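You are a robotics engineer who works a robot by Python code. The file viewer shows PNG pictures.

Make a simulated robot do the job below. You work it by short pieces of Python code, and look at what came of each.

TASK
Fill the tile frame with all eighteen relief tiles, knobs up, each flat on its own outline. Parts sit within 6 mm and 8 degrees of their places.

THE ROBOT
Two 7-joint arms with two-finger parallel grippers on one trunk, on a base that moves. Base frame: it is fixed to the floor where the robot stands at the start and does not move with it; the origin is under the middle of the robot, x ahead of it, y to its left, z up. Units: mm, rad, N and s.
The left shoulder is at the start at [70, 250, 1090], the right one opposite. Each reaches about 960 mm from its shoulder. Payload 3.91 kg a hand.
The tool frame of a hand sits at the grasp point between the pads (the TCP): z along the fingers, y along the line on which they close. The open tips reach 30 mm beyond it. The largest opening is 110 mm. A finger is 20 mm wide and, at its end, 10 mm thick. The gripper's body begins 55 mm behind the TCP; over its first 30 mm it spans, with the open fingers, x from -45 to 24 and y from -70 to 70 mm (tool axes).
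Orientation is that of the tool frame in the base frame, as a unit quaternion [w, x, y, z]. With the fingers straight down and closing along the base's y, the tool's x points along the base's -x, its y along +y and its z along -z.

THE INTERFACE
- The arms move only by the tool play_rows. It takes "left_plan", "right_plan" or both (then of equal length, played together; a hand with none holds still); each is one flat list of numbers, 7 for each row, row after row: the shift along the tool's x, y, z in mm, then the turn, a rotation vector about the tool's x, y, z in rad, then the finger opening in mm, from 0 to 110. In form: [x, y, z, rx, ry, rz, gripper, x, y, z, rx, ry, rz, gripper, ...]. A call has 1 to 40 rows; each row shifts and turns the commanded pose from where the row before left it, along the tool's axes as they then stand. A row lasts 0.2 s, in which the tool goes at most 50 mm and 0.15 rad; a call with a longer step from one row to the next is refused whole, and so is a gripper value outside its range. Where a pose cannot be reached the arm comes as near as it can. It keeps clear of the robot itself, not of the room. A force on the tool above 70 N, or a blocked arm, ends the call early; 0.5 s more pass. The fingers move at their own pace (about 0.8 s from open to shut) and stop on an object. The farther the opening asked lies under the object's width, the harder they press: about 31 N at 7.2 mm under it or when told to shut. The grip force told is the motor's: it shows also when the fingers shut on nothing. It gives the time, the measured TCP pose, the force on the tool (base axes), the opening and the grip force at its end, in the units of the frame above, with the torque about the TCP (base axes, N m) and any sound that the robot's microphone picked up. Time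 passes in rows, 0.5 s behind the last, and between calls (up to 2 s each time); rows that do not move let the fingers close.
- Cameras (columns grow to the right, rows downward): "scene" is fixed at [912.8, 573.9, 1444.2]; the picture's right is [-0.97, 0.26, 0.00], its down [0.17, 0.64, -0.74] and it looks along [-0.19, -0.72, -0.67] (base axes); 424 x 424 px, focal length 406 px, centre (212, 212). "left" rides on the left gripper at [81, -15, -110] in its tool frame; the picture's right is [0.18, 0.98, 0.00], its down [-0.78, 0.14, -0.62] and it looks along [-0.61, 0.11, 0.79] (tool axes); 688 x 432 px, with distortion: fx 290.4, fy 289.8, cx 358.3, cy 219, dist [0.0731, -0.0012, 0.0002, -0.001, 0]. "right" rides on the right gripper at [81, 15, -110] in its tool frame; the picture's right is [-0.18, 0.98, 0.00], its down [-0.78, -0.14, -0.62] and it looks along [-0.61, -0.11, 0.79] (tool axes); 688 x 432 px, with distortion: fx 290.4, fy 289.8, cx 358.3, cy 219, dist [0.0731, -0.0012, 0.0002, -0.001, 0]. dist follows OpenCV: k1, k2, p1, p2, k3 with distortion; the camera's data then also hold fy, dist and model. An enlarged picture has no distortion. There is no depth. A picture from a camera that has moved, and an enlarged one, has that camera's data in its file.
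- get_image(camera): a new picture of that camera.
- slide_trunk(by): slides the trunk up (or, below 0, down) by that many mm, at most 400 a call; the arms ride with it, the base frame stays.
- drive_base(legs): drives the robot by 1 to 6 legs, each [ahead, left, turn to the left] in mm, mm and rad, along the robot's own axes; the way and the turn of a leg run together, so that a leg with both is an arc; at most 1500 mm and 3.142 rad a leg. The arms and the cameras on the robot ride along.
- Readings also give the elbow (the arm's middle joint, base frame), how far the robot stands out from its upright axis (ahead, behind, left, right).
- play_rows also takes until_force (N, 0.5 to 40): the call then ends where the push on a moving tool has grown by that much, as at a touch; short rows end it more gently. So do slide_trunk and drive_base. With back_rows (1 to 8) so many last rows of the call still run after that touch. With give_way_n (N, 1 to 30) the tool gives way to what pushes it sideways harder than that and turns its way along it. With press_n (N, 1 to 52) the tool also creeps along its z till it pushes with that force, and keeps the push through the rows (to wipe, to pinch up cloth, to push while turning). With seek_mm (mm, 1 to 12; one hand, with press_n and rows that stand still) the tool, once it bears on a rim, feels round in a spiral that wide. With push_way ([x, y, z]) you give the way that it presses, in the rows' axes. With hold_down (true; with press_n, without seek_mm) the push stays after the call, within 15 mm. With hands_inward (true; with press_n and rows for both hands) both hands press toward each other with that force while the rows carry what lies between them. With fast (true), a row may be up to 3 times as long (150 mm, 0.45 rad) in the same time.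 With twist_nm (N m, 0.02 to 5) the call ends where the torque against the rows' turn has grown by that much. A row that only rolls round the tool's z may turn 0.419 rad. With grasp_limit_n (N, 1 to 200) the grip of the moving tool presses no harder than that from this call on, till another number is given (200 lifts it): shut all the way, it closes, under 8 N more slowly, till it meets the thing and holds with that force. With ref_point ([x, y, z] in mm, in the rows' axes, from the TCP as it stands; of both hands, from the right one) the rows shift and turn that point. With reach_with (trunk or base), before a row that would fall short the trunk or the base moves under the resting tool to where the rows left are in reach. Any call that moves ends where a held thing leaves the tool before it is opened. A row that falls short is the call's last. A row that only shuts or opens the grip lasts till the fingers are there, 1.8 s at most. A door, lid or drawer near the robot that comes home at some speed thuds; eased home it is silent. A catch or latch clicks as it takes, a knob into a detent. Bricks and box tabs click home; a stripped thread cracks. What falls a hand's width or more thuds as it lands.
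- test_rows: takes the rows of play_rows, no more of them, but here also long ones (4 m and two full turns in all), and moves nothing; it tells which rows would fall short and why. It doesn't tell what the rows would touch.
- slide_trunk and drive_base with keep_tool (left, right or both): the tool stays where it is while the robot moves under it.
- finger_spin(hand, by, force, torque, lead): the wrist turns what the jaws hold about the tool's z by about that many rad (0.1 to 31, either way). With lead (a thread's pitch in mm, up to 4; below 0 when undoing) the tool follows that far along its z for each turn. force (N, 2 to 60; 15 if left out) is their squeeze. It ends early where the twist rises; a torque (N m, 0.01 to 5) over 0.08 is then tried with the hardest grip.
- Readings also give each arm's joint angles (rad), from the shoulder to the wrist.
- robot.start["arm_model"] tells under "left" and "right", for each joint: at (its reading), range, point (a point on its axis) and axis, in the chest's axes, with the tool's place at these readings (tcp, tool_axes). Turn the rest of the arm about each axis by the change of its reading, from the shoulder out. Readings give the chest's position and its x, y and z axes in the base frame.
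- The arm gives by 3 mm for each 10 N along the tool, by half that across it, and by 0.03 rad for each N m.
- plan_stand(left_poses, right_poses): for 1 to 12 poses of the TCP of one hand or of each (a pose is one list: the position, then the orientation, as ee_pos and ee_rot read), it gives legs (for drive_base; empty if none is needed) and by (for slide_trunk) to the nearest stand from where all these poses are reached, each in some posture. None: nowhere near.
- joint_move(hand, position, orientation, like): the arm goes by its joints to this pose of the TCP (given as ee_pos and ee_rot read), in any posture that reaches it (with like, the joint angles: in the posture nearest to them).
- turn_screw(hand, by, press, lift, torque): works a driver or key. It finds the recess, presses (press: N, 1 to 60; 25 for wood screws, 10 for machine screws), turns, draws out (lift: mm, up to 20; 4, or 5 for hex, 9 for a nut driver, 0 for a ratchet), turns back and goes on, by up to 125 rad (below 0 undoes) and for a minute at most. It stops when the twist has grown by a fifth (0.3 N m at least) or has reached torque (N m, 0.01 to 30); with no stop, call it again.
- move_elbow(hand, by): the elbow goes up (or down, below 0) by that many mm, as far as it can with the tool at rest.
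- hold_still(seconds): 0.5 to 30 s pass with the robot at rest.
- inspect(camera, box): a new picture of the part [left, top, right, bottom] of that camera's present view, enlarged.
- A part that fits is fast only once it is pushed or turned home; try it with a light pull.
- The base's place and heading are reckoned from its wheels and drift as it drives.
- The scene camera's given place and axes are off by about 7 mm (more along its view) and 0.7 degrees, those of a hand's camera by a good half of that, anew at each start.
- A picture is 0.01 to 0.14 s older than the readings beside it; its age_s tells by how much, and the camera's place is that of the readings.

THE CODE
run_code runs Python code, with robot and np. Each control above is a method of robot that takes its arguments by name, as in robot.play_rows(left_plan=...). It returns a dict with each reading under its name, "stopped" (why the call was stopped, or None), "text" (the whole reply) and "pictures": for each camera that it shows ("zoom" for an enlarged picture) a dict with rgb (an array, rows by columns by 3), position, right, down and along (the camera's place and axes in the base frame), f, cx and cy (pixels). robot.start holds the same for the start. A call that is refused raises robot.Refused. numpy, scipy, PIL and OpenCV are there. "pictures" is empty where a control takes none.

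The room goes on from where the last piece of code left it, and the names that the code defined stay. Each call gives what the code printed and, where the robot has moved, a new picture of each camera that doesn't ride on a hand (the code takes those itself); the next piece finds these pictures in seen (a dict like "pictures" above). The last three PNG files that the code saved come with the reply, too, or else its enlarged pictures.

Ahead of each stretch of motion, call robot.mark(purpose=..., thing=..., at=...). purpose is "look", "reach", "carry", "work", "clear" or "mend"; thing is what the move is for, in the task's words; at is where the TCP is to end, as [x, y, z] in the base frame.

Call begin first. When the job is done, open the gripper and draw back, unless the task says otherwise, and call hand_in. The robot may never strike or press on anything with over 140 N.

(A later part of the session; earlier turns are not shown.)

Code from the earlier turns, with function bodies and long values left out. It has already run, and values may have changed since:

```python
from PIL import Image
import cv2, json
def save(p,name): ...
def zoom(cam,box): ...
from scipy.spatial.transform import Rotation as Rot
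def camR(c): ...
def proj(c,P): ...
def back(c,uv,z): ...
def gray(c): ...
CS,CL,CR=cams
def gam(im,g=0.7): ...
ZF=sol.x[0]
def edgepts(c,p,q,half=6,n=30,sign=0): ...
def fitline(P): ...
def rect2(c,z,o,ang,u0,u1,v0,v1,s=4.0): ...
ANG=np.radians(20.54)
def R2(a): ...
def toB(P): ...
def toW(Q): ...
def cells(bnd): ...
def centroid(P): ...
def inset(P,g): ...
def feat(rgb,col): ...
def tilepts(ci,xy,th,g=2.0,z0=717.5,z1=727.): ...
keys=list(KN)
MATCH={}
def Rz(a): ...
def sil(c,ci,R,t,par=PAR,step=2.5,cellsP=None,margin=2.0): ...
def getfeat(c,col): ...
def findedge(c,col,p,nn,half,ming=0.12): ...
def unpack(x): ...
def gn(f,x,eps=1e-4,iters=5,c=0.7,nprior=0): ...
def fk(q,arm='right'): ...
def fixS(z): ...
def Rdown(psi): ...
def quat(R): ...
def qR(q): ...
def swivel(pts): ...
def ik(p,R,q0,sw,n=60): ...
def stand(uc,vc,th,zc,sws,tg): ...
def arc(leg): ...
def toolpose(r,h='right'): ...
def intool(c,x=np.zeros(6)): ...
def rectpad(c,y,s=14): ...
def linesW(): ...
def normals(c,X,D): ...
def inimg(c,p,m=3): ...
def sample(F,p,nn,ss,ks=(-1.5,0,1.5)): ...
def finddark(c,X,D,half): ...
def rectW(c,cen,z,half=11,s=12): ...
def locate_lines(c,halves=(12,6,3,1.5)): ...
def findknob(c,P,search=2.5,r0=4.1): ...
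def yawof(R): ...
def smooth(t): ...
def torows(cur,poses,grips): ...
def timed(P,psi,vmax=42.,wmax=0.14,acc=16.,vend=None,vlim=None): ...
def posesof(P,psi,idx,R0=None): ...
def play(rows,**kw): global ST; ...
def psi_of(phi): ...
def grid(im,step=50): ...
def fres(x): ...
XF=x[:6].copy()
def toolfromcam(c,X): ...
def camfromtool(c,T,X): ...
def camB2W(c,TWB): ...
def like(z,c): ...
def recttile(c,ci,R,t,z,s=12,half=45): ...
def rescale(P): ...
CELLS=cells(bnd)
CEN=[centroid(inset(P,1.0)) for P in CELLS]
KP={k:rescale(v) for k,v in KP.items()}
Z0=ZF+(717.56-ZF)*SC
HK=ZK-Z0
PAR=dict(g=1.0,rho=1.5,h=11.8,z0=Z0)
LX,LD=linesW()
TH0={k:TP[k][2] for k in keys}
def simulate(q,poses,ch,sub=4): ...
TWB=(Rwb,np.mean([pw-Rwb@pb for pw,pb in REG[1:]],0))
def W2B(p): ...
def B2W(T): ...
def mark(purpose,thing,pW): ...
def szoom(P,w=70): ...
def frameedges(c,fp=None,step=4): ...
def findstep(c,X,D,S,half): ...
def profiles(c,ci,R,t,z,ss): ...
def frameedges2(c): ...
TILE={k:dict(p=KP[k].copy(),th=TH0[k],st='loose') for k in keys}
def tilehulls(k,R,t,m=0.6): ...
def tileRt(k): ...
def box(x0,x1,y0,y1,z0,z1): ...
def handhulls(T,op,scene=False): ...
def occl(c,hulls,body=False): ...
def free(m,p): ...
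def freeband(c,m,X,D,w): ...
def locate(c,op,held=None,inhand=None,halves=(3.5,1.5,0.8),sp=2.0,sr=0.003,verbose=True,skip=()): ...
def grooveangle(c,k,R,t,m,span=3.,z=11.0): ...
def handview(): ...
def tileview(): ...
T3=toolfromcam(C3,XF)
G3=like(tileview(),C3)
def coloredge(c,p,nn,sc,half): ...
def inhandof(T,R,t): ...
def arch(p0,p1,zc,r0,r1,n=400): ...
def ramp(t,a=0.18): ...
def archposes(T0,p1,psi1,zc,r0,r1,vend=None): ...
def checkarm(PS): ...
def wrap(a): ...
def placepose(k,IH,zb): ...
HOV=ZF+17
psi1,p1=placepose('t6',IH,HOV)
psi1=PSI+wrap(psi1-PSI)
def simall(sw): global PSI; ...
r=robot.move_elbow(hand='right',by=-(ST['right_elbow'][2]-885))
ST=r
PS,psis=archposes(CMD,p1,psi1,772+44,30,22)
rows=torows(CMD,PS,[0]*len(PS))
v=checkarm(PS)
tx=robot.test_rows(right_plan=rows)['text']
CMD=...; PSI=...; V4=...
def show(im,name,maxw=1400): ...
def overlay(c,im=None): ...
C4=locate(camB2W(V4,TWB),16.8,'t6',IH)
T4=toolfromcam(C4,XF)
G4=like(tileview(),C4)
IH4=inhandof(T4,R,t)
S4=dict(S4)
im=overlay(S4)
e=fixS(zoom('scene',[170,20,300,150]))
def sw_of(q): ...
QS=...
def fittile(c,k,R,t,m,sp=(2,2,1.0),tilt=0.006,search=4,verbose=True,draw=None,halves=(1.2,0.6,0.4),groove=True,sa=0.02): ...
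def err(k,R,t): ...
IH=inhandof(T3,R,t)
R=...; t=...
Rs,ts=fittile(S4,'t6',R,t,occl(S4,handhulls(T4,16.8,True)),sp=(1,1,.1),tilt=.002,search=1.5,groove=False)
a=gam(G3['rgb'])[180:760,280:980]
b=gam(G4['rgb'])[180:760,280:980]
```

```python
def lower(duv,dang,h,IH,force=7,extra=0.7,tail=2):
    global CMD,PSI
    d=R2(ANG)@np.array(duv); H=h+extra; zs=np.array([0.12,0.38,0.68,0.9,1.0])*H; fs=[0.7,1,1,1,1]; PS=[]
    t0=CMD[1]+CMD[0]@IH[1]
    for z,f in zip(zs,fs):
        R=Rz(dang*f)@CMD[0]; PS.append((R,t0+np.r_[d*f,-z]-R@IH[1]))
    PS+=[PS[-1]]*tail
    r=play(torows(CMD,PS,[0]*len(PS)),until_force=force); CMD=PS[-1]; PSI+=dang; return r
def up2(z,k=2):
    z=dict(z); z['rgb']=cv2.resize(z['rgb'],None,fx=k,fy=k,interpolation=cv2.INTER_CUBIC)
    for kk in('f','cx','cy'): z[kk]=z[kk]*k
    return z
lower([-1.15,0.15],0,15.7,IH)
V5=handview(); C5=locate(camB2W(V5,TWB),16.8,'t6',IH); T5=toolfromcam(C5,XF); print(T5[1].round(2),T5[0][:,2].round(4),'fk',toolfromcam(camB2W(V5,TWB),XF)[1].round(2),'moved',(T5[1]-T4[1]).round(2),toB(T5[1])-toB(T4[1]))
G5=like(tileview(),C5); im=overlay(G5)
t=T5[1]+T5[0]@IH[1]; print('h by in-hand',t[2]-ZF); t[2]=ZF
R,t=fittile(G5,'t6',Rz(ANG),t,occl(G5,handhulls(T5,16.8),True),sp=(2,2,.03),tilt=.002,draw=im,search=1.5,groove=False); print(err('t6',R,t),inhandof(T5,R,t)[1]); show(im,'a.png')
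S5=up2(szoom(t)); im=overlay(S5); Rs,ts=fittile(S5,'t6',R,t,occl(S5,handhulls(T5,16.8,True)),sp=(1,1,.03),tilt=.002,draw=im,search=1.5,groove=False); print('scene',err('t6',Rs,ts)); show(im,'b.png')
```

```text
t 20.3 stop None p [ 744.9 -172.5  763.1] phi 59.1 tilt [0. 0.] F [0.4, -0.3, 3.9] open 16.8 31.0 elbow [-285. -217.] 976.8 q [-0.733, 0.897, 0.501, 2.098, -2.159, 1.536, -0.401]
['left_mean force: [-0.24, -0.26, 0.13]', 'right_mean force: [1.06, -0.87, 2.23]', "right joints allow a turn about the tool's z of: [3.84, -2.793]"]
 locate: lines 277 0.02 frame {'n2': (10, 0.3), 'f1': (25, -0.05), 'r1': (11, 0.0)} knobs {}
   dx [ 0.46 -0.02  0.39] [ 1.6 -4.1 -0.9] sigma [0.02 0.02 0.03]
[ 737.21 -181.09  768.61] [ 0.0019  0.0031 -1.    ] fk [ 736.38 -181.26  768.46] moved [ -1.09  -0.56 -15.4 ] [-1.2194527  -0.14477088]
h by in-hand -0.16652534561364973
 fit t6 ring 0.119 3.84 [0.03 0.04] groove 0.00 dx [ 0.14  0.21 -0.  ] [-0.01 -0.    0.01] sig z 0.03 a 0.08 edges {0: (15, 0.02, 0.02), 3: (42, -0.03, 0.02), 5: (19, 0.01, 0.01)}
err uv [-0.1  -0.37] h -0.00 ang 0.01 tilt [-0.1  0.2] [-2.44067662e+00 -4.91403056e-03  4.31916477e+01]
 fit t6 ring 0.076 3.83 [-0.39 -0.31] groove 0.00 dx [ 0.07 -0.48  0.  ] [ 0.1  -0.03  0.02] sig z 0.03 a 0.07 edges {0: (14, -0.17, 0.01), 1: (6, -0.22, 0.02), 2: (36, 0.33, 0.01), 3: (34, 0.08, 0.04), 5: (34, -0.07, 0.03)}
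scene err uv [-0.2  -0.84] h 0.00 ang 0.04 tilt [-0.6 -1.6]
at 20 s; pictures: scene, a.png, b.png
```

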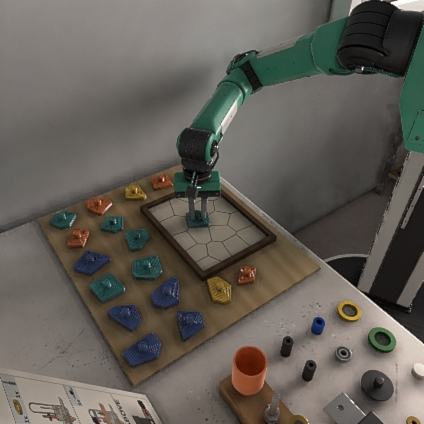

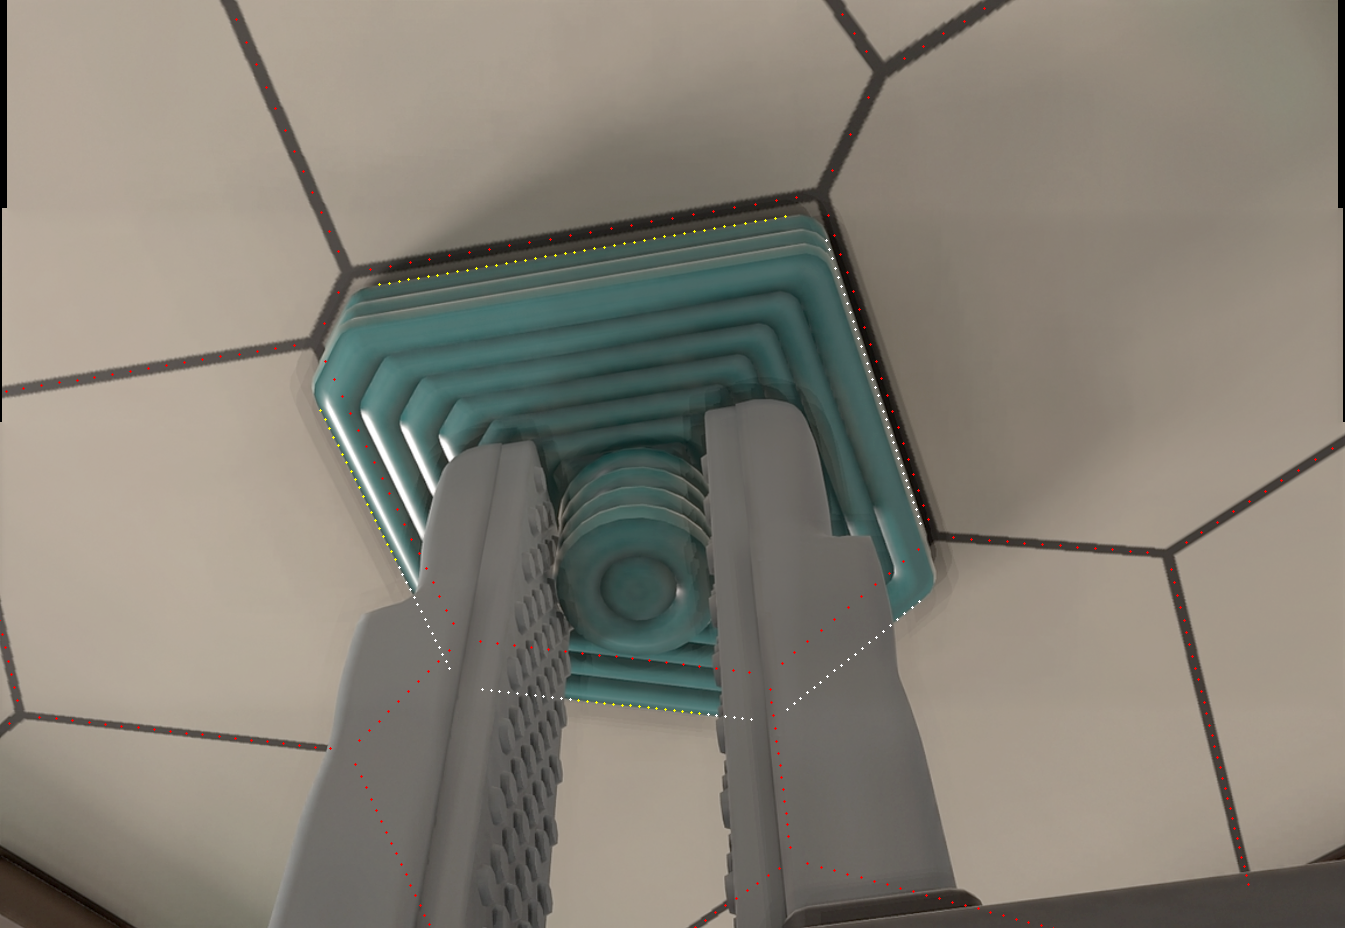

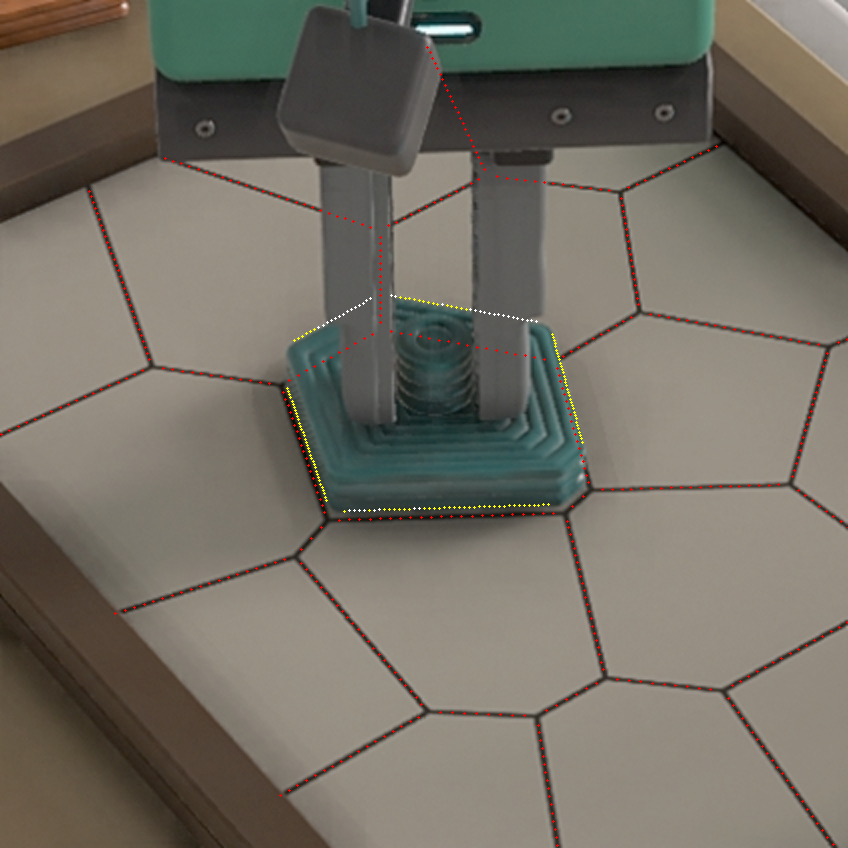

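```python
TILE['t6'].update(p=t+[0,0,HK],th=ANG,st='placed')
print('robot in board',toB(TWB[0][:2,:2]@np.array(ST['robot x, y, heading'][:2])+TWB[1][:2]),np.degrees(ST['robot x, y, heading'][2]-0.0101-ANG))
qn=np.array(ST['right_joint angles'])
def evalstand(uc,vc,th,zc):
    th=np.radians(th); s=f'{uc} {vc} {np.degrees(th):.0f} {zc}: '
    for nm,(u,v),z in(('o1',toB(KP['o1']),762),('o2',toB(KP['o2']),762),('y1',toB(KP['y1']),762),('c0',CEN[0],790),('c1',CEN[1],790),('c11',CEN[11],790),('t1',toB(KP['t1']),762),('c3',CEN[3],816)):
        p=np.r_[R2(-th)@(np.array([u,v])-[uc,vc]),z-5.8-zc]; s+=f'\n   {nm}'
        for sw in(50,75,90):
            q,pts,ok=ik(p,Rdown(-th-np.pi/2-.6),qn,np.radians(sw)); el=R2(th)@pts[3,:2]+[uc,vc]
            s+=' | v%4.0f j1 %.2f j2 %.2f j4 %.2f j6 %.2f'%(el[1],q[0],q[1],q[3],q[5])
    print(s)
evalstand(-486,316,28,1170); evalstand(-486,316,42,1190); evalstand(-490,345,36,1180)
L1=zoom('left',[0,0,688,432]); save(L1,'a.png')
```

```text
robot in board [-486.85895     325.73353197] 27.640020992550923
-486 316 28 1170: 
   o1 | v-110 j1 -0.67 j2 0.34 j4 1.98 j6 1.81 | v-193 j1 -0.99 j2 0.53 j4 1.98 j6 1.52 | v-232 j1 -1.20 j2 0.66 j4 1.98 j6 1.32
   o2 | v-151 j1 -0.56 j2 0.56 j4 1.76 j6 1.78 | v-223 j1 -0.89 j2 0.76 j4 1.76 j6 1.50 | v-253 j1 -1.10 j2 0.88 j4 1.76 j6 1.31
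   y1 | v-165 j1 -0.40 j2 0.73 j4 1.55 j6 1.73 | v-228 j1 -0.70 j2 0.95 j4 1.55 j6 1.48 | v-251 j1 -0.91 j2 1.08 j4 1.55 j6 1.30
   c0 | v-113 j1 -0.67 j2 0.36 j4 2.21 j6 1.89 | v-207 j1 -0.99 j2 0.60 j4 2.21 j6 1.58 | v-246 j1 -1.20 j2 0.76 j4 2.21 j6 1.37
   c1 | v-116 j1 -0.66 j2 0.39 j4 2.33 j6 1.89 | v-215 j1 -0.94 j2 0.68 j4 2.33 j6 1.59 | v-253 j1 -1.15 j2 0.87 j4 2.33 j6 1.39
   c11 | v-147 j1 -0.52 j2 0.58 j4 2.02 j6 1.87 | v-229 j1 -0.83 j2 0.85 j4 2.02 j6 1.56 | v-258 j1 -1.07 j2 1.01 j4 2.02 j6 1.36
   t1 | v-116 j1 0.48 j2 1.00 j4 0.65 j6 1.49 | v-139 j1 0.54 j2 1.13 j4 0.65 j6 1.37 | v-146 j1 0.66 j2 1.20 j4 0.65 j6 1.28
   c3 | v-145 j1 -0.47 j2 0.63 j4 2.45 j6 1.95 | v-222 j1 -0.60 j2 1.01 j4 2.45 j6 1.64 | v-239 j1 -0.70 j2 1.25 j4 2.45 j6 1.43
-486 316 42 1190: 
   o1 | v -46 j1 -0.72 j2 0.12 j4 1.89 j6 1.76 | v-125 j1 -1.05 j2 0.22 j4 1.89 j6 1.48 | v-164 j1 -1.23 j2 0.32 j4 1.89 j6 1.29
   o2 | v -94 j1 -0.69 j2 0.35 j4 1.69 j6 1.73 | v-165 j1 -1.01 j2 0.47 j4 1.69 j6 1.46 | v-196 j1 -1.20 j2 0.56 j4 1.69 j6 1.28
   y1 | v-116 j1 -0.62 j2 0.55 j4 1.50 j6 1.69 | v-178 j1 -0.93 j2 0.68 j4 1.50 j6 1.44 | v-203 j1 -1.12 j2 0.77 j4 1.50 j6 1.27
   c0 | v -35 j1 -0.73 j2 0.08 j4 2.16 j6 1.84 | v-129 j1 -1.07 j2 0.24 j4 2.16 j6 1.55 | v-173 j1 -1.26 j2 0.36 j4 2.16 j6 1.35
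   c1 | v -30 j1 -0.74 j2 0.06 j4 2.29 j6 1.84 | v-134 j1 -1.06 j2 0.27 j4 2.29 j6 1.56 | v-181 j1 -1.25 j2 0.42 j4 2.29 j6 1.36
   c11 | v -85 j1 -0.68 j2 0.33 j4 2.00 j6 1.83 | v-170 j1 -1.01 j2 0.51 j4 2.00 j6 1.53 | v-204 j1 -1.22 j2 0.64 j4 2.00 j6 1.33
   t1 | v -88 j1 -0.10 j2 1.04 j4 0.66 j6 1.47 | v-113 j1 -0.25 j2 1.16 j4 0.66 j6 1.34 | v-121 j1 -0.32 j2 1.23 j4 0.66 j6 1.26
   c3 | v -78 j1 -0.74 j2 0.27 j4 2.48 j6 1.89 | v-175 j1 -1.00 j2 0.60 j4 2.48 j6 1.61 | v-206 j1 -1.17 j2 0.79 j4 2.48 j6 1.42
-490 345 36 1180: 
   o1 | v -55 j1 -0.71 j2 0.25 j4 1.86 j6 1.78 | v-131 j1 -1.04 j2 0.37 j4 1.86 j6 1.49 | v-168 j1 -1.23 j2 0.47 j4 1.86 j6 1.30
   o2 | v -98 j1 -0.65 j2 0.47 j4 1.65 j6 1.74 | v-165 j1 -0.97 j2 0.61 j4 1.65 j6 1.47 | v-194 j1 -1.17 j2 0.71 j4 1.65 j6 1.29
   y1 | v-115 j1 -0.54 j2 0.66 j4 1.44 j6 1.69 | v-174 j1 -0.86 j2 0.81 j4 1.44 j6 1.45 | v-197 j1 -1.06 j2 0.92 j4 1.44 j6 1.28
   c0 | v -46 j1 -0.72 j2 0.21 j4 2.13 j6 1.86 | v-136 j1 -1.05 j2 0.39 j4 2.13 j6 1.56 | v-176 j1 -1.26 j2 0.51 j4 2.13 j6 1.35
   c1 | v -40 j1 -0.72 j2 0.20 j4 2.26 j6 1.87 | v-140 j1 -1.04 j2 0.43 j4 2.26 j6 1.57 | v-183 j1 -1.24 j2 0.58 j4 2.26 j6 1.37
   c11 | v -88 j1 -0.63 j2 0.45 j4 1.96 j6 1.84 | v-169 j1 -0.97 j2 0.65 j4 1.96 j6 1.54 | v-201 j1 -1.19 j2 0.78 j4 1.96 j6 1.34
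   t1 | v -68 j1 0.28 j2 1.09 j4 0.48 j6 1.42 | v -84 j1 0.25 j2 1.19 j4 0.48 j6 1.33 | v -90 j1 0.29 j2 1.25 j4 0.48 j6 1.27
   c3 | v -78 j1 -0.68 j2 0.39 j4 2.46 j6 1.92 | v-172 j1 -0.94 j2 0.72 j4 2.46 j6 1.62 | v-201 j1 -1.14 j2 0.92 j4 2.46 j6 1.42
at 20 s; pictures: a.png
```

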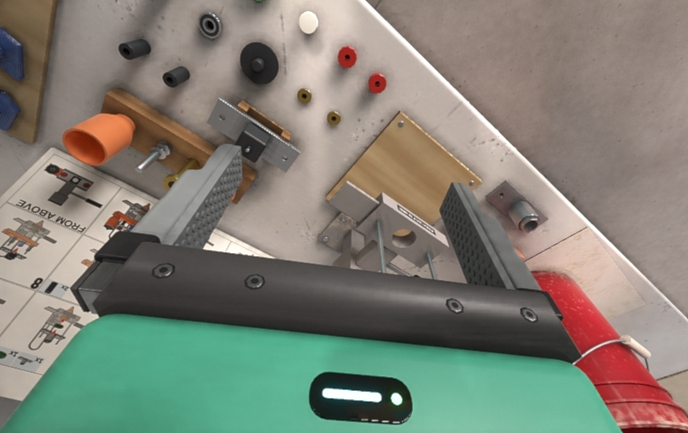

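```python
OPEN=34
mark('clear','teal relief tile',CMD[1]+[0,0,45])
PS=[CMD]+[(CMD[0],CMD[1]+[0,0,z]) for z in(6,22,39,46)]
play(torows(CMD,PS,[OPEN]*5)); CMD=PS[-1]
hB=ST['robot x, y, heading'][2]; dB=R2(-hB)@R2(ANG+0.0101)@np.array([-6.,0.]); turn=0.2
leg=R2(-turn/2)@dB
mark('reach','blue relief tile',np.r_[KP['b5'][:2],762])
r=robot.drive_base(legs=[[float(leg[0]),float(leg[1]),turn]]); ST=r
print(r['stopped'],r['robot x, y, heading'],r['right_ee_pos'],toB(r['right_elbow']),r['right_joint angles'],r['t'])
V6=handview(); C6=locate(camB2W(V6,TWB),OPEN,halves=(7,3,1.5,.8),sp=4,sr=0.006,skip=['t6']); T6=toolfromcam(C6,XF); Tb=toolfromcam(V6,None)
print(T6[1].round(2),T6[0][:,2].round(4),'fk',toolfromcam(camB2W(V6,TWB),XF)[1].round(2),Rot.from_matrix(T6[0]@Tb[0].T).as_rotvec().round(4))
show(overlay(C6),'a.png')
S6=up2(szoom(TILE['t6']['p'])); im=overlay(S6); Rs,ts=fittile(S6,'t6',*tileRt('t6'),occl(S6,handhulls(T6,OPEN,True)),sp=(1,1,.03),tilt=.002,draw=im,search=1.5,groove=False); print('scene',err('t6',Rs,ts)); show(im,'b.png')
Qs=findknob(S6,TILE['t6']['p'],r0=3.9); Qh=findknob(C6,TILE['t6']['p'],r0=3.9); print(Qs,Qh,TILE['t6']['p'])
```

```text
t 22.0 stop None p [ 745.  -171.9  807.7] phi 59.1 tilt [-2.8  0.3] F [-0.6, 0.5, 0.2] open 34.1 0.1 elbow [-283. -222.] 987.9 q [-0.759, 0.918, 0.618, 2.164, -2.084, 1.627, -0.384]
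["right joints allow a turn about the tool's z of: [3.665, -2.793]"]
None [144.5, -44.0, 1.051] [753.9, -55.2, 808.3] [-184.17379376 -174.89935303] [-0.759, 0.918, 0.618, 2.164, -2.084, 1.627, -0.384] 23.5
 locate: lines 206 0.02 frame {'n2': (22, 0.18)} knobs {'t2': [0.53, -0.09], 't3': [-0.04, 0.15], 't4': [0.33, 0.08]}
   dx [ 1.14 -1.72 -0.54] [ 3.5 -2.7 -0.9] sigma [0.04 0.04 0.09]
[747.9  -65.57 813.75] [-0.0012  0.0031 -1.    ] fk [746.55 -64.23 814.6 ] [ 0.0035 -0.0027 -0.011 ]
 fit t6 ring 0.004 3.94 None groove 0.00 dx [ 0.73  0.   -0.  ] [-0.    0.   -0.28] sig z 0.03 a 0.22 edges {2: (20, 0.02, 0.02)}
scene err uv [ 0.59 -0.62] h -0.00 ang -0.28 tilt [0. 0.]
(array([ 735.61200366, -182.66033044,  751.73972969]), np.float32(0.0040159253), np.float64(3.9404275449305732)) (array([ 736.5587716 , -180.57774299,  751.73972969]), np.float32(0.00025474033), np.float64(3.9972073334179212)) [ 736.81793165 -183.3488323   751.73972969]
at 24 s; pictures: scene, a.png, b.png
```

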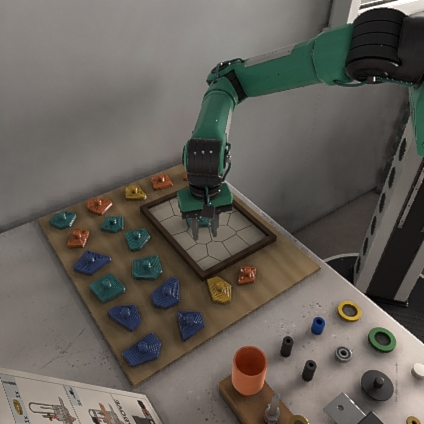

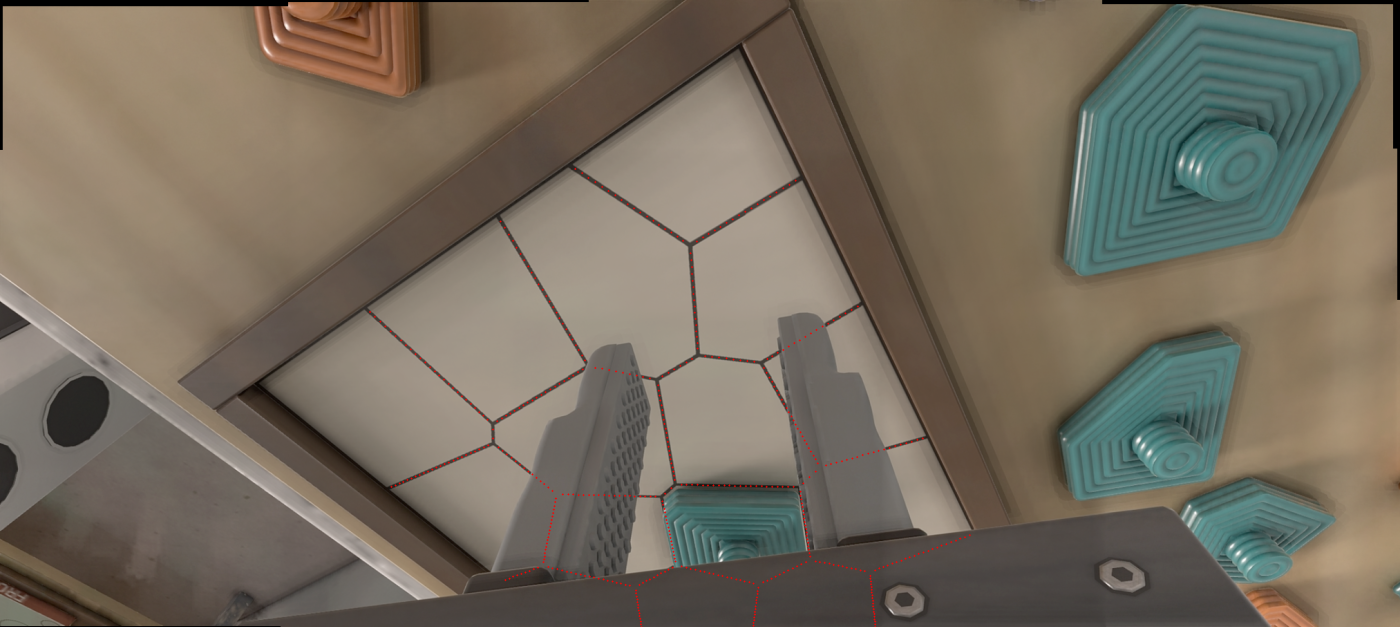

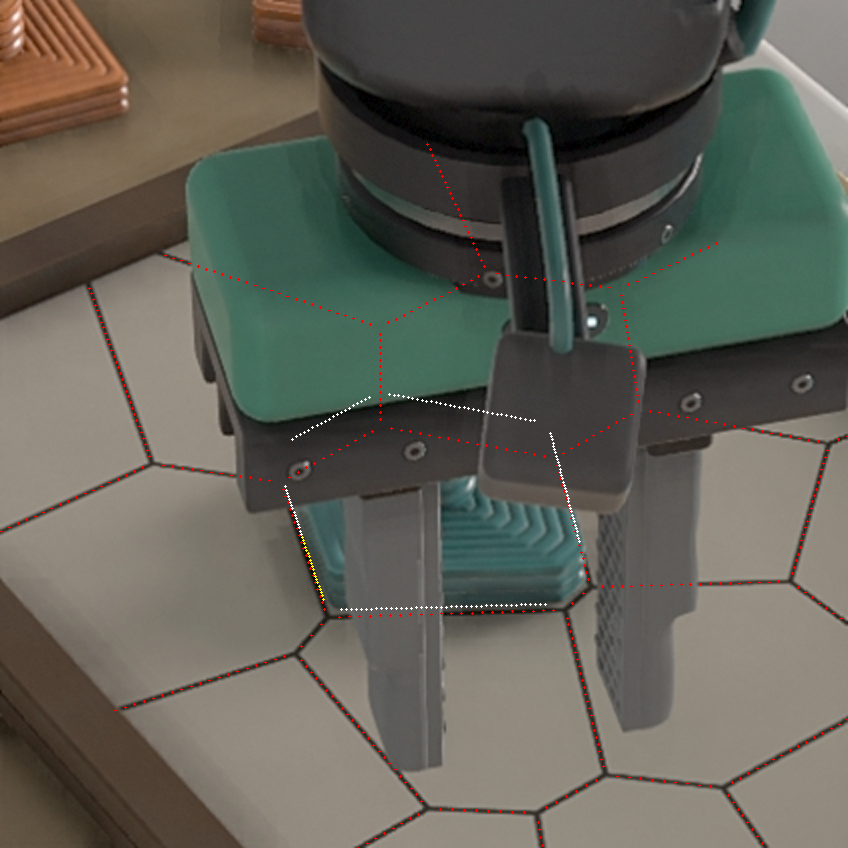

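```python
REG=[]
def addreg(cw,cb,w=1.0):
    global TWB
    Rw,pw=toolfromcam(cw,XF); Rb,pb=toolfromcam(cb,None); REG.append((pw,pb,Rot.from_matrix(Rw@Rb.T).as_rotvec(),w))
    W=np.array([r[3] for r in REG]); Rwb=Rz(np.average([r[2][2] for r in REG]+[-0.0105],weights=np.r_[W,2])); TWB=(Rwb,np.average([r[0]-Rwb@r[1] for r in REG],axis=0,weights=W))
addreg(C6,V6)
PSI=yawof(T6[0]); CMD=(Rdown(PSI),T6[1].copy()); GZ=45.0
NAME=dict(o='orange',y='yellow',t='teal',b='blue')
def thing(k): return NAME[k[0]]+' relief tile'
def run(PS,grips,pre=(),post=(),**kw):
    global CMD
    rows=list(pre)+torows(CMD,PS,grips)+list(post); v=checkarm(PS); tx=robot.test_rows(right_plan=rows)['text']
    if not tx.startswith('every'): raise RuntimeError(tx)
    r=play(rows,**kw); CMD=PS[-1]; return r
def reach(k,phi,release=None,zc=803):
    global PSI
    tgt=np.r_[TILE[k]['p'][:2],Z0+GZ]; ps=psi_of(phi); PSI=PSI+2*np.pi*np.round((psi_of(PHI())-PSI)/(2*np.pi))
    PS,_=archposes(CMD,tgt,ps,max(zc,CMD[1][2]+.01),20,22)
    if release: mark('clear',thing(release),CMD[1]+[0,0,30]); play([0,0,0,0,0,0,OPEN])
    mark('reach',thing(k),tgt); run(PS,[OPEN]*len(PS)); PSI=ps
def PHI(): return (np.degrees(PSI-ANG)+360)%360-180
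def look_pick(k):
    global IH,TP_,GP
    V=handview(); c0=camB2W(V,TWB); C=locate(c0,OPEN,halves=(4,1.5,.8),sp=1.0,sr=0.0025); T=toolfromcam(C,XF)
    print(' actual-cmd',(T[1]-CMD[1]).round(2),'fk-cmd',(toolfromcam(c0,XF)[1]-CMD[1]).round(2),'tilt',(T[0][:2,2]*1000).round(1),'yaw %.2f'%np.degrees(wrap(yawof(T[0])-PSI)))
    G=like(tileview(),C); im=gam(G['rgb']); R,t=fittile(G,k,*tileRt(k),occl(G,handhulls(T,OPEN),True),sp=(1,1,.5),tilt=.002,draw=im,search=3,groove=False,halves=(1.5,.8,.4))
    IH=inhandof(T,R,t); print(' in hand',IH[1].round(2)); GP=G; TP_=T; show(im[120:800,230:1080],'a.png'); return V,C
reach('b5',62); V7,C7=look_pick('b5')
S6=up2(szoom(TILE['t6']['p'])); im=overlay(S6); Rs,ts=fittile(S6,'t6',*tileRt('t6'),occl(S6,[]),sp=(1,1,.03),tilt=.002,draw=im,search=1.5,groove=False); print('scene',err('t6',Rs,ts)); show(im,'b.png')
Qs=findknob(S6,TILE['t6']['p'],r0=3.9); print(toB(Qs[0])-CEN[15],Qs[1:])
```

```text
sim: min elbow v -174 z 951 end [10. 13.] 951 q end [ 0.45  0.89 -0.32  1.3  -2.21  1.61 -0.42] margin [0.41 1.29 1.97 0.36 0.65 0.32 2.58]
t 26.3 stop None p [932.2 167.  756. ] phi 62.7 tilt [-2.8  0.2] F [0.0, 0.0, 0.7] open 34.1 0.1 elbow [20. 14.] 955.1 q [0.473, 0.918, -0.377, 1.302, -2.168, 1.583, -0.398]
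["right joints allow a turn about the tool's z of: [3.665, -2.618]"]
 locate: lines 0 0.00 frame {} knobs {'b5': [0.0, 0.01]}
   dx [-0.12 -0.81  0.52] [-0.9  0.2  0.1] sigma [0.24 0.53 0.84]
 actual-cmd [ 0.65  1.24 -0.74] fk-cmd [ 0.79  2.14 -1.33] tilt [-3.7 -0.9] yaw 0.03
 fit b5 ring 0.12 3.85 [0.02 0.12] groove 0.00 dx [-0.05 -0.01 -0.03] [-0.01 -0.01  0.13] sig z 0.35 a 0.06 edges {1: (7, 0.06, 0.02), 2: (45, 0.05, 0.0), 4: (44, -0.07, 0.01)}
 in hand [-1.27 -0.38 44.29]
 fit t6 ring 0.09 3.94 [-0.56 -0.04] groove 0.00 dx [-0.05  0.    0.  ] [ 0.03 -0.12 -0.04] sig z 0.03 a 0.07 edges {0: (32, -0.06, 0.0), 1: (18, -0.08, 0.01), 2: (36, 0.4, 0.02), 3: (37, -0.06, 0.02), 5: (34, -0.18, 0.01)}
scene err uv [-0.14 -0.34] h 0.00 ang -0.04 tilt [-2.1 -0.5]
[-0.73359783 -0.17460672] (np.float32(0.09040287), np.float64(3.935935833561889))
at 26 s; pictures: scene, a.png, b.png
```

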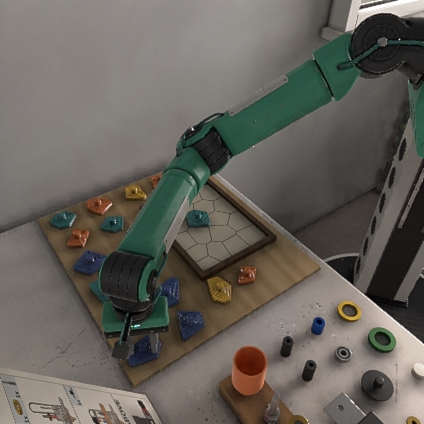

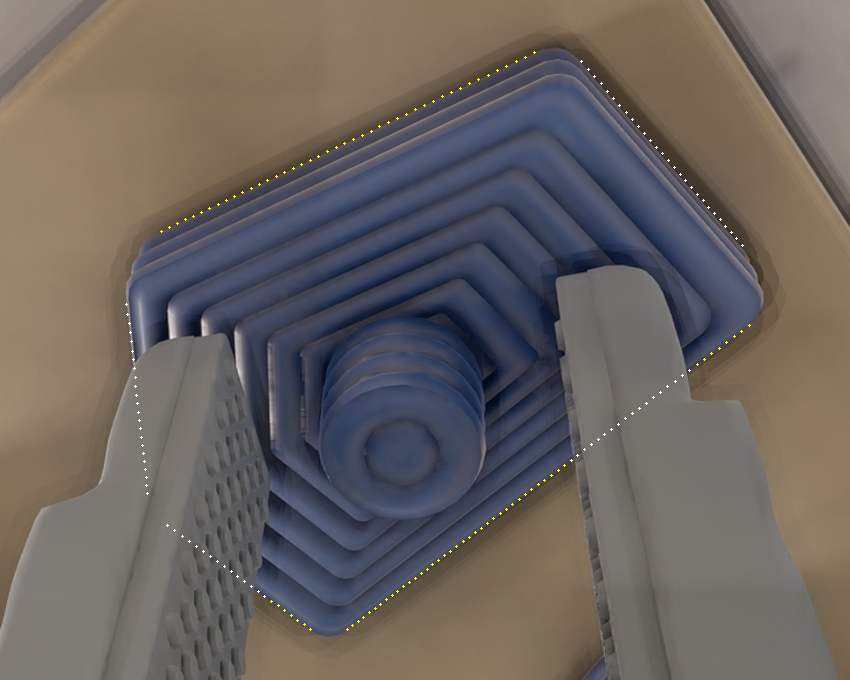

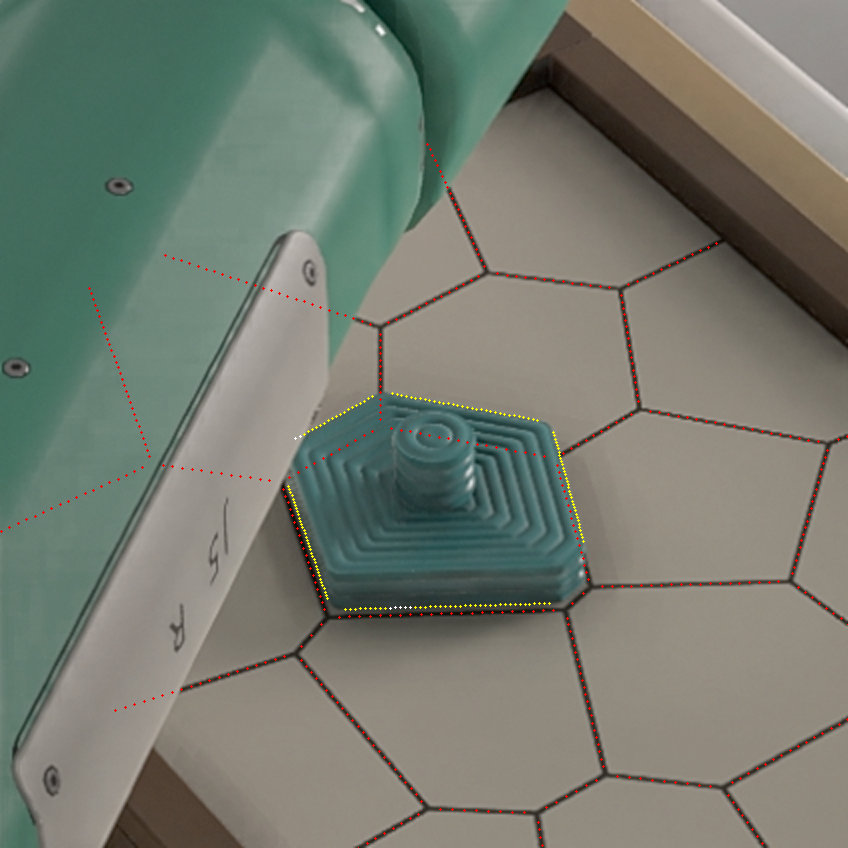

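```python
for k in keys:
    if TILE[k]['st']=='loose': TILE[k]['p'][0]+=0.3
def carry(k,dl,zc=814):
    global PSI,IH,HELD
    IH=(IH[0],IH[1]*[1,0,1]); psi1,p1=placepose(k,IH,HOV); psi1=PSI+np.radians(dl)+wrap(psi1-PSI-np.radians(dl))
    PS,_=archposes(CMD,p1,psi1,zc,30,22); print(' turn %.1f rows %d'%(np.degrees(psi1-PSI),len(PS)))
    tx=robot.test_rows(right_plan=torows(CMD,PS,[0]*len(PS)))['text']
    if not tx.startswith('every'): raise RuntimeError(tx)
    mark('carry',thing(k),p1-[0,0,17]); run(PS,[0]*len(PS),pre=[0,0,0,0,0,0,0]); PSI=psi1; TILE[k]['st']='held'
def look_hover(k):
    global IH,EH,GH,TH_
    op=ST['right_opening']; V=handview(); c0=camB2W(V,TWB); C=locate(c0,op,k,IH,halves=(4,1.5,.8),sp=1.0,sr=0.0025); T=toolfromcam(C,XF); addreg(C,V)
    print(' actual-cmd',(T[1]-CMD[1]).round(2),'tilt',(T[0][:2,2]*1000).round(1),'yaw %.2f'%np.degrees(wrap(yawof(T[0])-PSI)))
    G=like(tileview(),C); im=overlay(G); R,t=fittile(G,k,T[0]@IH[0],T[1]+T[0]@IH[1],occl(G,handhulls(T,op),True),sp=(1,1,.35),tilt=.004,draw=im,search=2,groove=False)
    IH=inhandof(T,R,t); print(' HOVER',err(k,R,t),'in hand',IH[1].round(2)); EH=(R,t); GH=G; TH_=T; show(im,'a.png',1000); show(overlay(C),'b.png',1200); return V,C
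def setdown(k,aim=(0,0),**kw):
    R,t=EH; e=toB(t)-CEN[MATCH[k]]-np.array(aim); return lower(-e,-wrap(np.arctan2(R[1,0],R[0,0])-ANG),t[2]-ZF,IH,**kw)
def look_set(k):
    global ES,TS_
    op=ST['right_opening']; V=handview(); c0=camB2W(V,TWB); C=locate(c0,op,k,IH,halves=(3,1.5,.8),sp=1.0,sr=0.0025); T=toolfromcam(C,XF); addreg(C,V,.5)
    G=like(tileview(),C); im=overlay(G); t=T[1]+T[0]@IH[1]; R=T[0]@IH[0]; print(' rigid',err(k,R,t))
    if t[2]-ZF<1.2: d=t-C['position']; t=t+d*(ZF-t[2])/d[2]; R=Rz(np.arctan2(R[1,0],R[0,0]))
    R,t=fittile(G,k,R,t,occl(G,handhulls(T,op),True),sp=(.4,.4,.03),tilt=.002,draw=im,search=1.5,groove=False,halves=(.5,.35),sa=.003)
    print(' SET',err(k,R,t)); ES=(R,t); TS_=T; TILE[k].update(p=t+R@[0,0,HK],th=np.arctan2(R[1,0],R[0,0]),st='placed'); show(im,'a.png',1000); return V,C
carry('b5',-95); V8,C8=look_hover('b5')
```

```text
turn -95.3 rows 18
 sim: min elbow v -175 z 962 end [-441. -137.] 969 q end [-1.03  0.31  1.06  2.18 -2.17  1.62  0.73] margin [0.12 0.71 1.48 0.3  0.69 0.3  2.19]
t 30.7 stop None p [ 691.6 -280.3  780.4] phi -32.5 tilt [-2.   0.2] F [-0.2, -0.4, -0.4] open 17.0 30.8 elbow [-428. -115.] 936.3 q [-0.949, 0.274, 1.084, 2.171, -2.218, 1.689, 0.674]
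["right joints allow a turn about the tool's z of: [2.618, -3.665]"]
 locate: lines 352 0.02 frame {'r0': (11, 0.45)} knobs {'o1': [0.27, 0.2], 't6': [-0.16, -0.07]}
   dx [-0.61 -0.42  1.91] [-2.7 -0.5 -2. ] sigma [0.04 0.05 0.09]
 actual-cmd [-0.29 -0.98 -0.49] tilt [-2.8 -2.4] yaw 0.15
 fit b5 ring 0.114 3.93 [-0.06 -0.03] groove 0.00 dx [-0.15  0.02 -0.23] [ 0.41  0.21 -0.03] sig z 0.28 a 0.09 edges {0: (19, -0.03, 0.02), 2: (34, -0.18, 0.05), 4: (44, -0.08, 0.04)}
 HOVER err uv [-0.9 -0.8] h 16.28 ang 0.13 tilt [ 6.  -0.8] in hand [-1.420e+00  1.000e-02  4.452e+01]
at 31 s; pictures: scene, a.png, b.png
```

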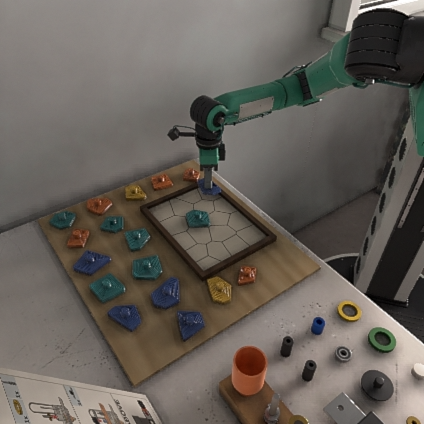

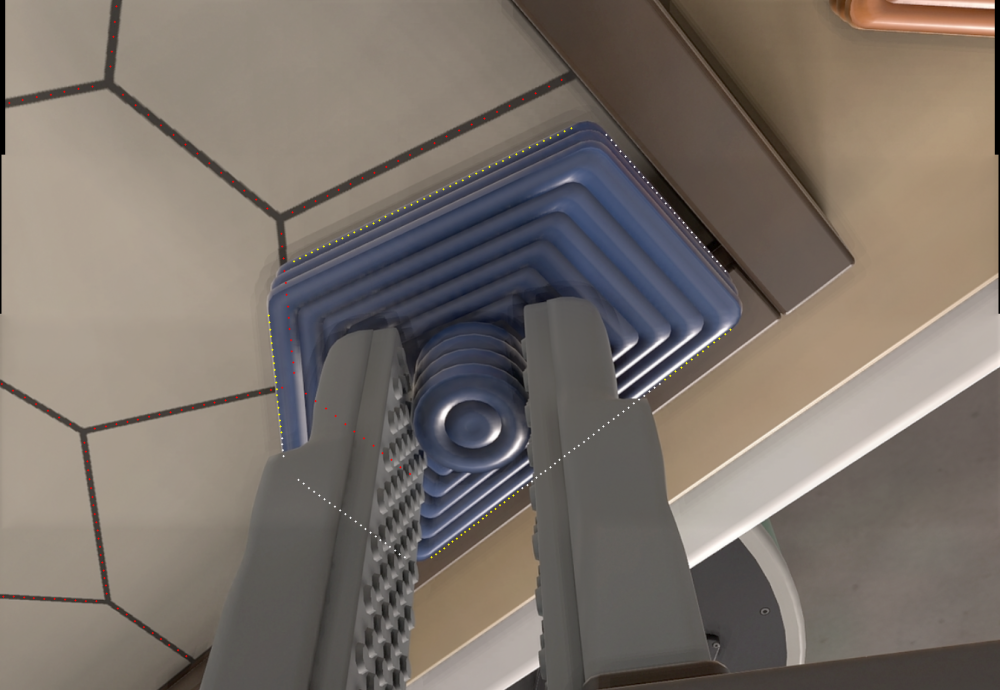

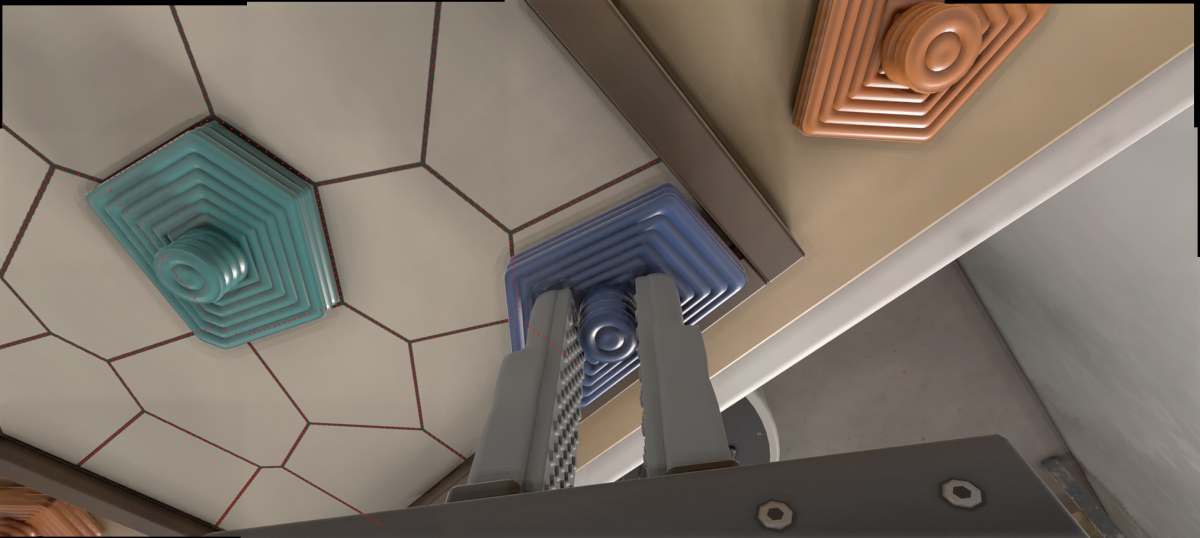

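```python
setdown('b5',aim=(.1,.1)); V9,C9=look_set('b5')
```

```text
t 32.3 stop None p [ 691.8 -277.8  765.4] phi -32.9 tilt [-4.2 -1.6] F [-1.1, -0.2, -0.7] open 17.0 31.1 elbow [-430. -113.] 935.5 q [-0.935, 0.269, 1.051, 2.147, -2.246, 1.663, 0.674]
['left_mean force: [0.07, 0.43, -0.19]', 'right_mean force: [0.48, 0.22, -0.94]', "right joints allow a turn about the tool's z of: [2.618, -3.84]"]
 locate: lines 263 0.02 frame {'n2': (7, -0.1), 'l1': (7, -0.35)} knobs {'o1': [0.28, 0.19], 't6': [-0.12, -0.04]}
   dx [-0.21  0.22 -0.18] [-3.  -0.2 -1.5] sigma [0.04 0.05 0.09]
 rigid err uv [0.35 0.01] h 0.43 ang -0.35 tilt [7.1 0.3]
 fit b5 ring 0.111 3.96 [-0.16  0.02] groove 0.00 dx [ 0.24 -0.01  0.  ] [0.06 0.02 0.04] sig z 0.03 a 0.06 edges {0: (19, -0.02, 0.02), 2: (34, 0.04, 0.03), 4: (44, 0.23, 0.01)}
 SET err uv [0.41 0.08] h 0.00 ang -0.31 tilt [ 0.4 -1.1]
at 32 s; pictures: scene, a.png
```

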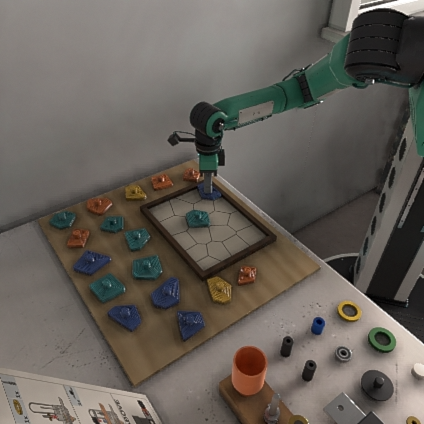

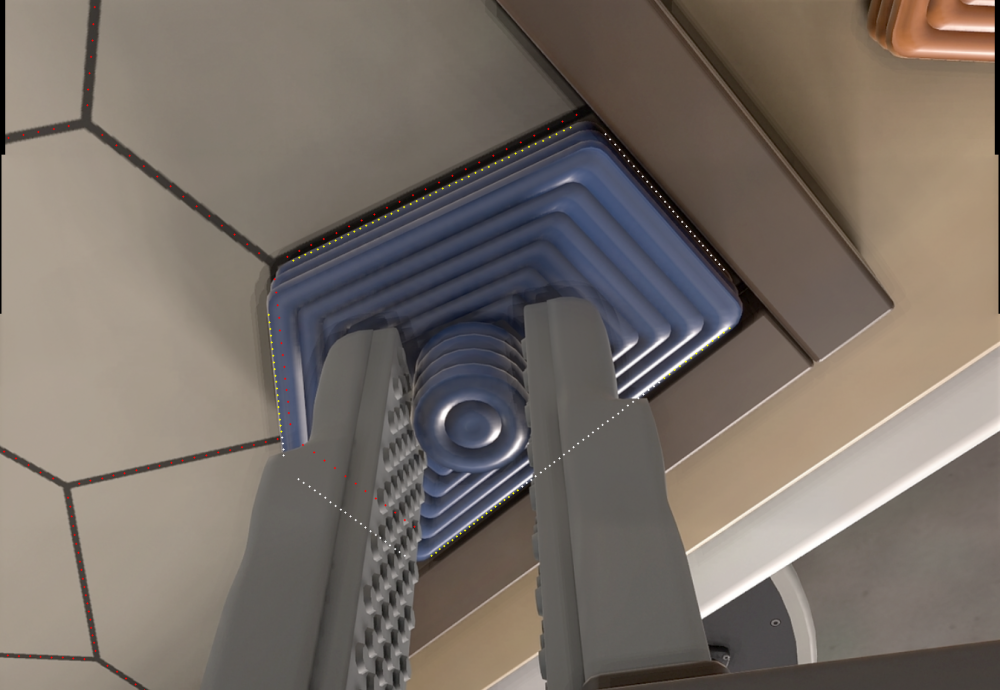

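```python
reach('b3',-42,release='b5'); V,C=look_pick('b3')
def scenecheck(ks,name='b.png'):
    out=[]
    for k in ks:
        S=up2(szoom(TILE[k]['p'])); im=gam(S['rgb']); m=occl(S,[h for j in keys if j!=k and np.linalg.norm(TILE[j]['p']-CS['position'])<np.linalg.norm(TILE[k]['p']-CS['position']) for h in tilehulls(j,*tileRt(j),m=.2)])
        Rs,ts=fittile(S,k,*tileRt(k),m,sp=(1,1,.03),tilt=.001,draw=im,search=1.5,groove=False,halves=(.7,.4),verbose=False); Q=findknob(S,TILE[k]['p'],r0=3.9)
        print(' scene',k,err(k,Rs,ts),'ring-model',None if Q[0] is None else (Q[0]-TILE[k]['p'])[:2].round(2)); out.append(im[150:700,150:700])
    show(np.hstack(out),name)
scenecheck(['b5'])
```

```text
t 32.9 stop None p [ 691.4 -278.1  765.7] phi -32.9 tilt [-4.2 -1.6] F [-0.4, 0.0, 0.5] open 34.0 0.0 elbow [-433. -114.] 933.9 q [-0.937, 0.269, 1.051, 2.147, -2.246, 1.663, 0.674]
['left_mean force: [-0.03, 0.11, 0.09]', 'right_mean force: [0.32, 0.13, -0.42]', "right joints allow a turn about the tool's z of: [2.618, -3.84]"]
 sim: min elbow v -134 z 904 end [-37.  -3.] 913 q end [ 0.24  0.81  0.11  1.33 -2.4   1.72  1.16] margin [0.21 0.68 1.48 0.33 0.46 0.16 1.8 ]
t 36.2 stop None p [955.9  77.2 756.4] phi -41.5 tilt [-3.9  0.7] F [-0.5, 0.0, 0.0] open 34.0 0.0 elbow [-22. -23.] 929.8 q [0.215, 0.902, 0.003, 1.353, -2.264, 1.649, 1.241]
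["right joints allow a turn about the tool's z of: [2.094, -4.363]"]
 locate: lines 11 0.02 frame {} knobs {'t4': [0.06, 0.03], 'b3': [-0.02, -0.02]}
   dx [-0.08 -0.61  0.64] [-1.3 -2.5 -0. ] sigma [0.21 0.1  0.27]
 actual-cmd [-0.59 -1.78 -0.34] fk-cmd [-0.77 -1.04 -0.76] tilt [-1.8 -3. ] yaw -0.11
 fit b3 ring 0.12 3.91 [-0.03 -0.  ] groove 0.00 dx [ 0.15 -0.06  0.15] [ 0.01 -0.01 -0.09] sig z 0.32 a 0.15 edges {0: (26, -0.04, 0.0), 2: (15, 0.04, 0.0), 4: (12, 0.04, 0.0)}
 in hand [ 0.08 -2.02 44.5 ]
 scene b5 err uv [ 0.35 -0.39] h 0.00 ang -0.28 tilt [-0.2  0.3] ring-model [-0.26 -0.38]
at 36 s; pictures: scene, a.png, b.png
```

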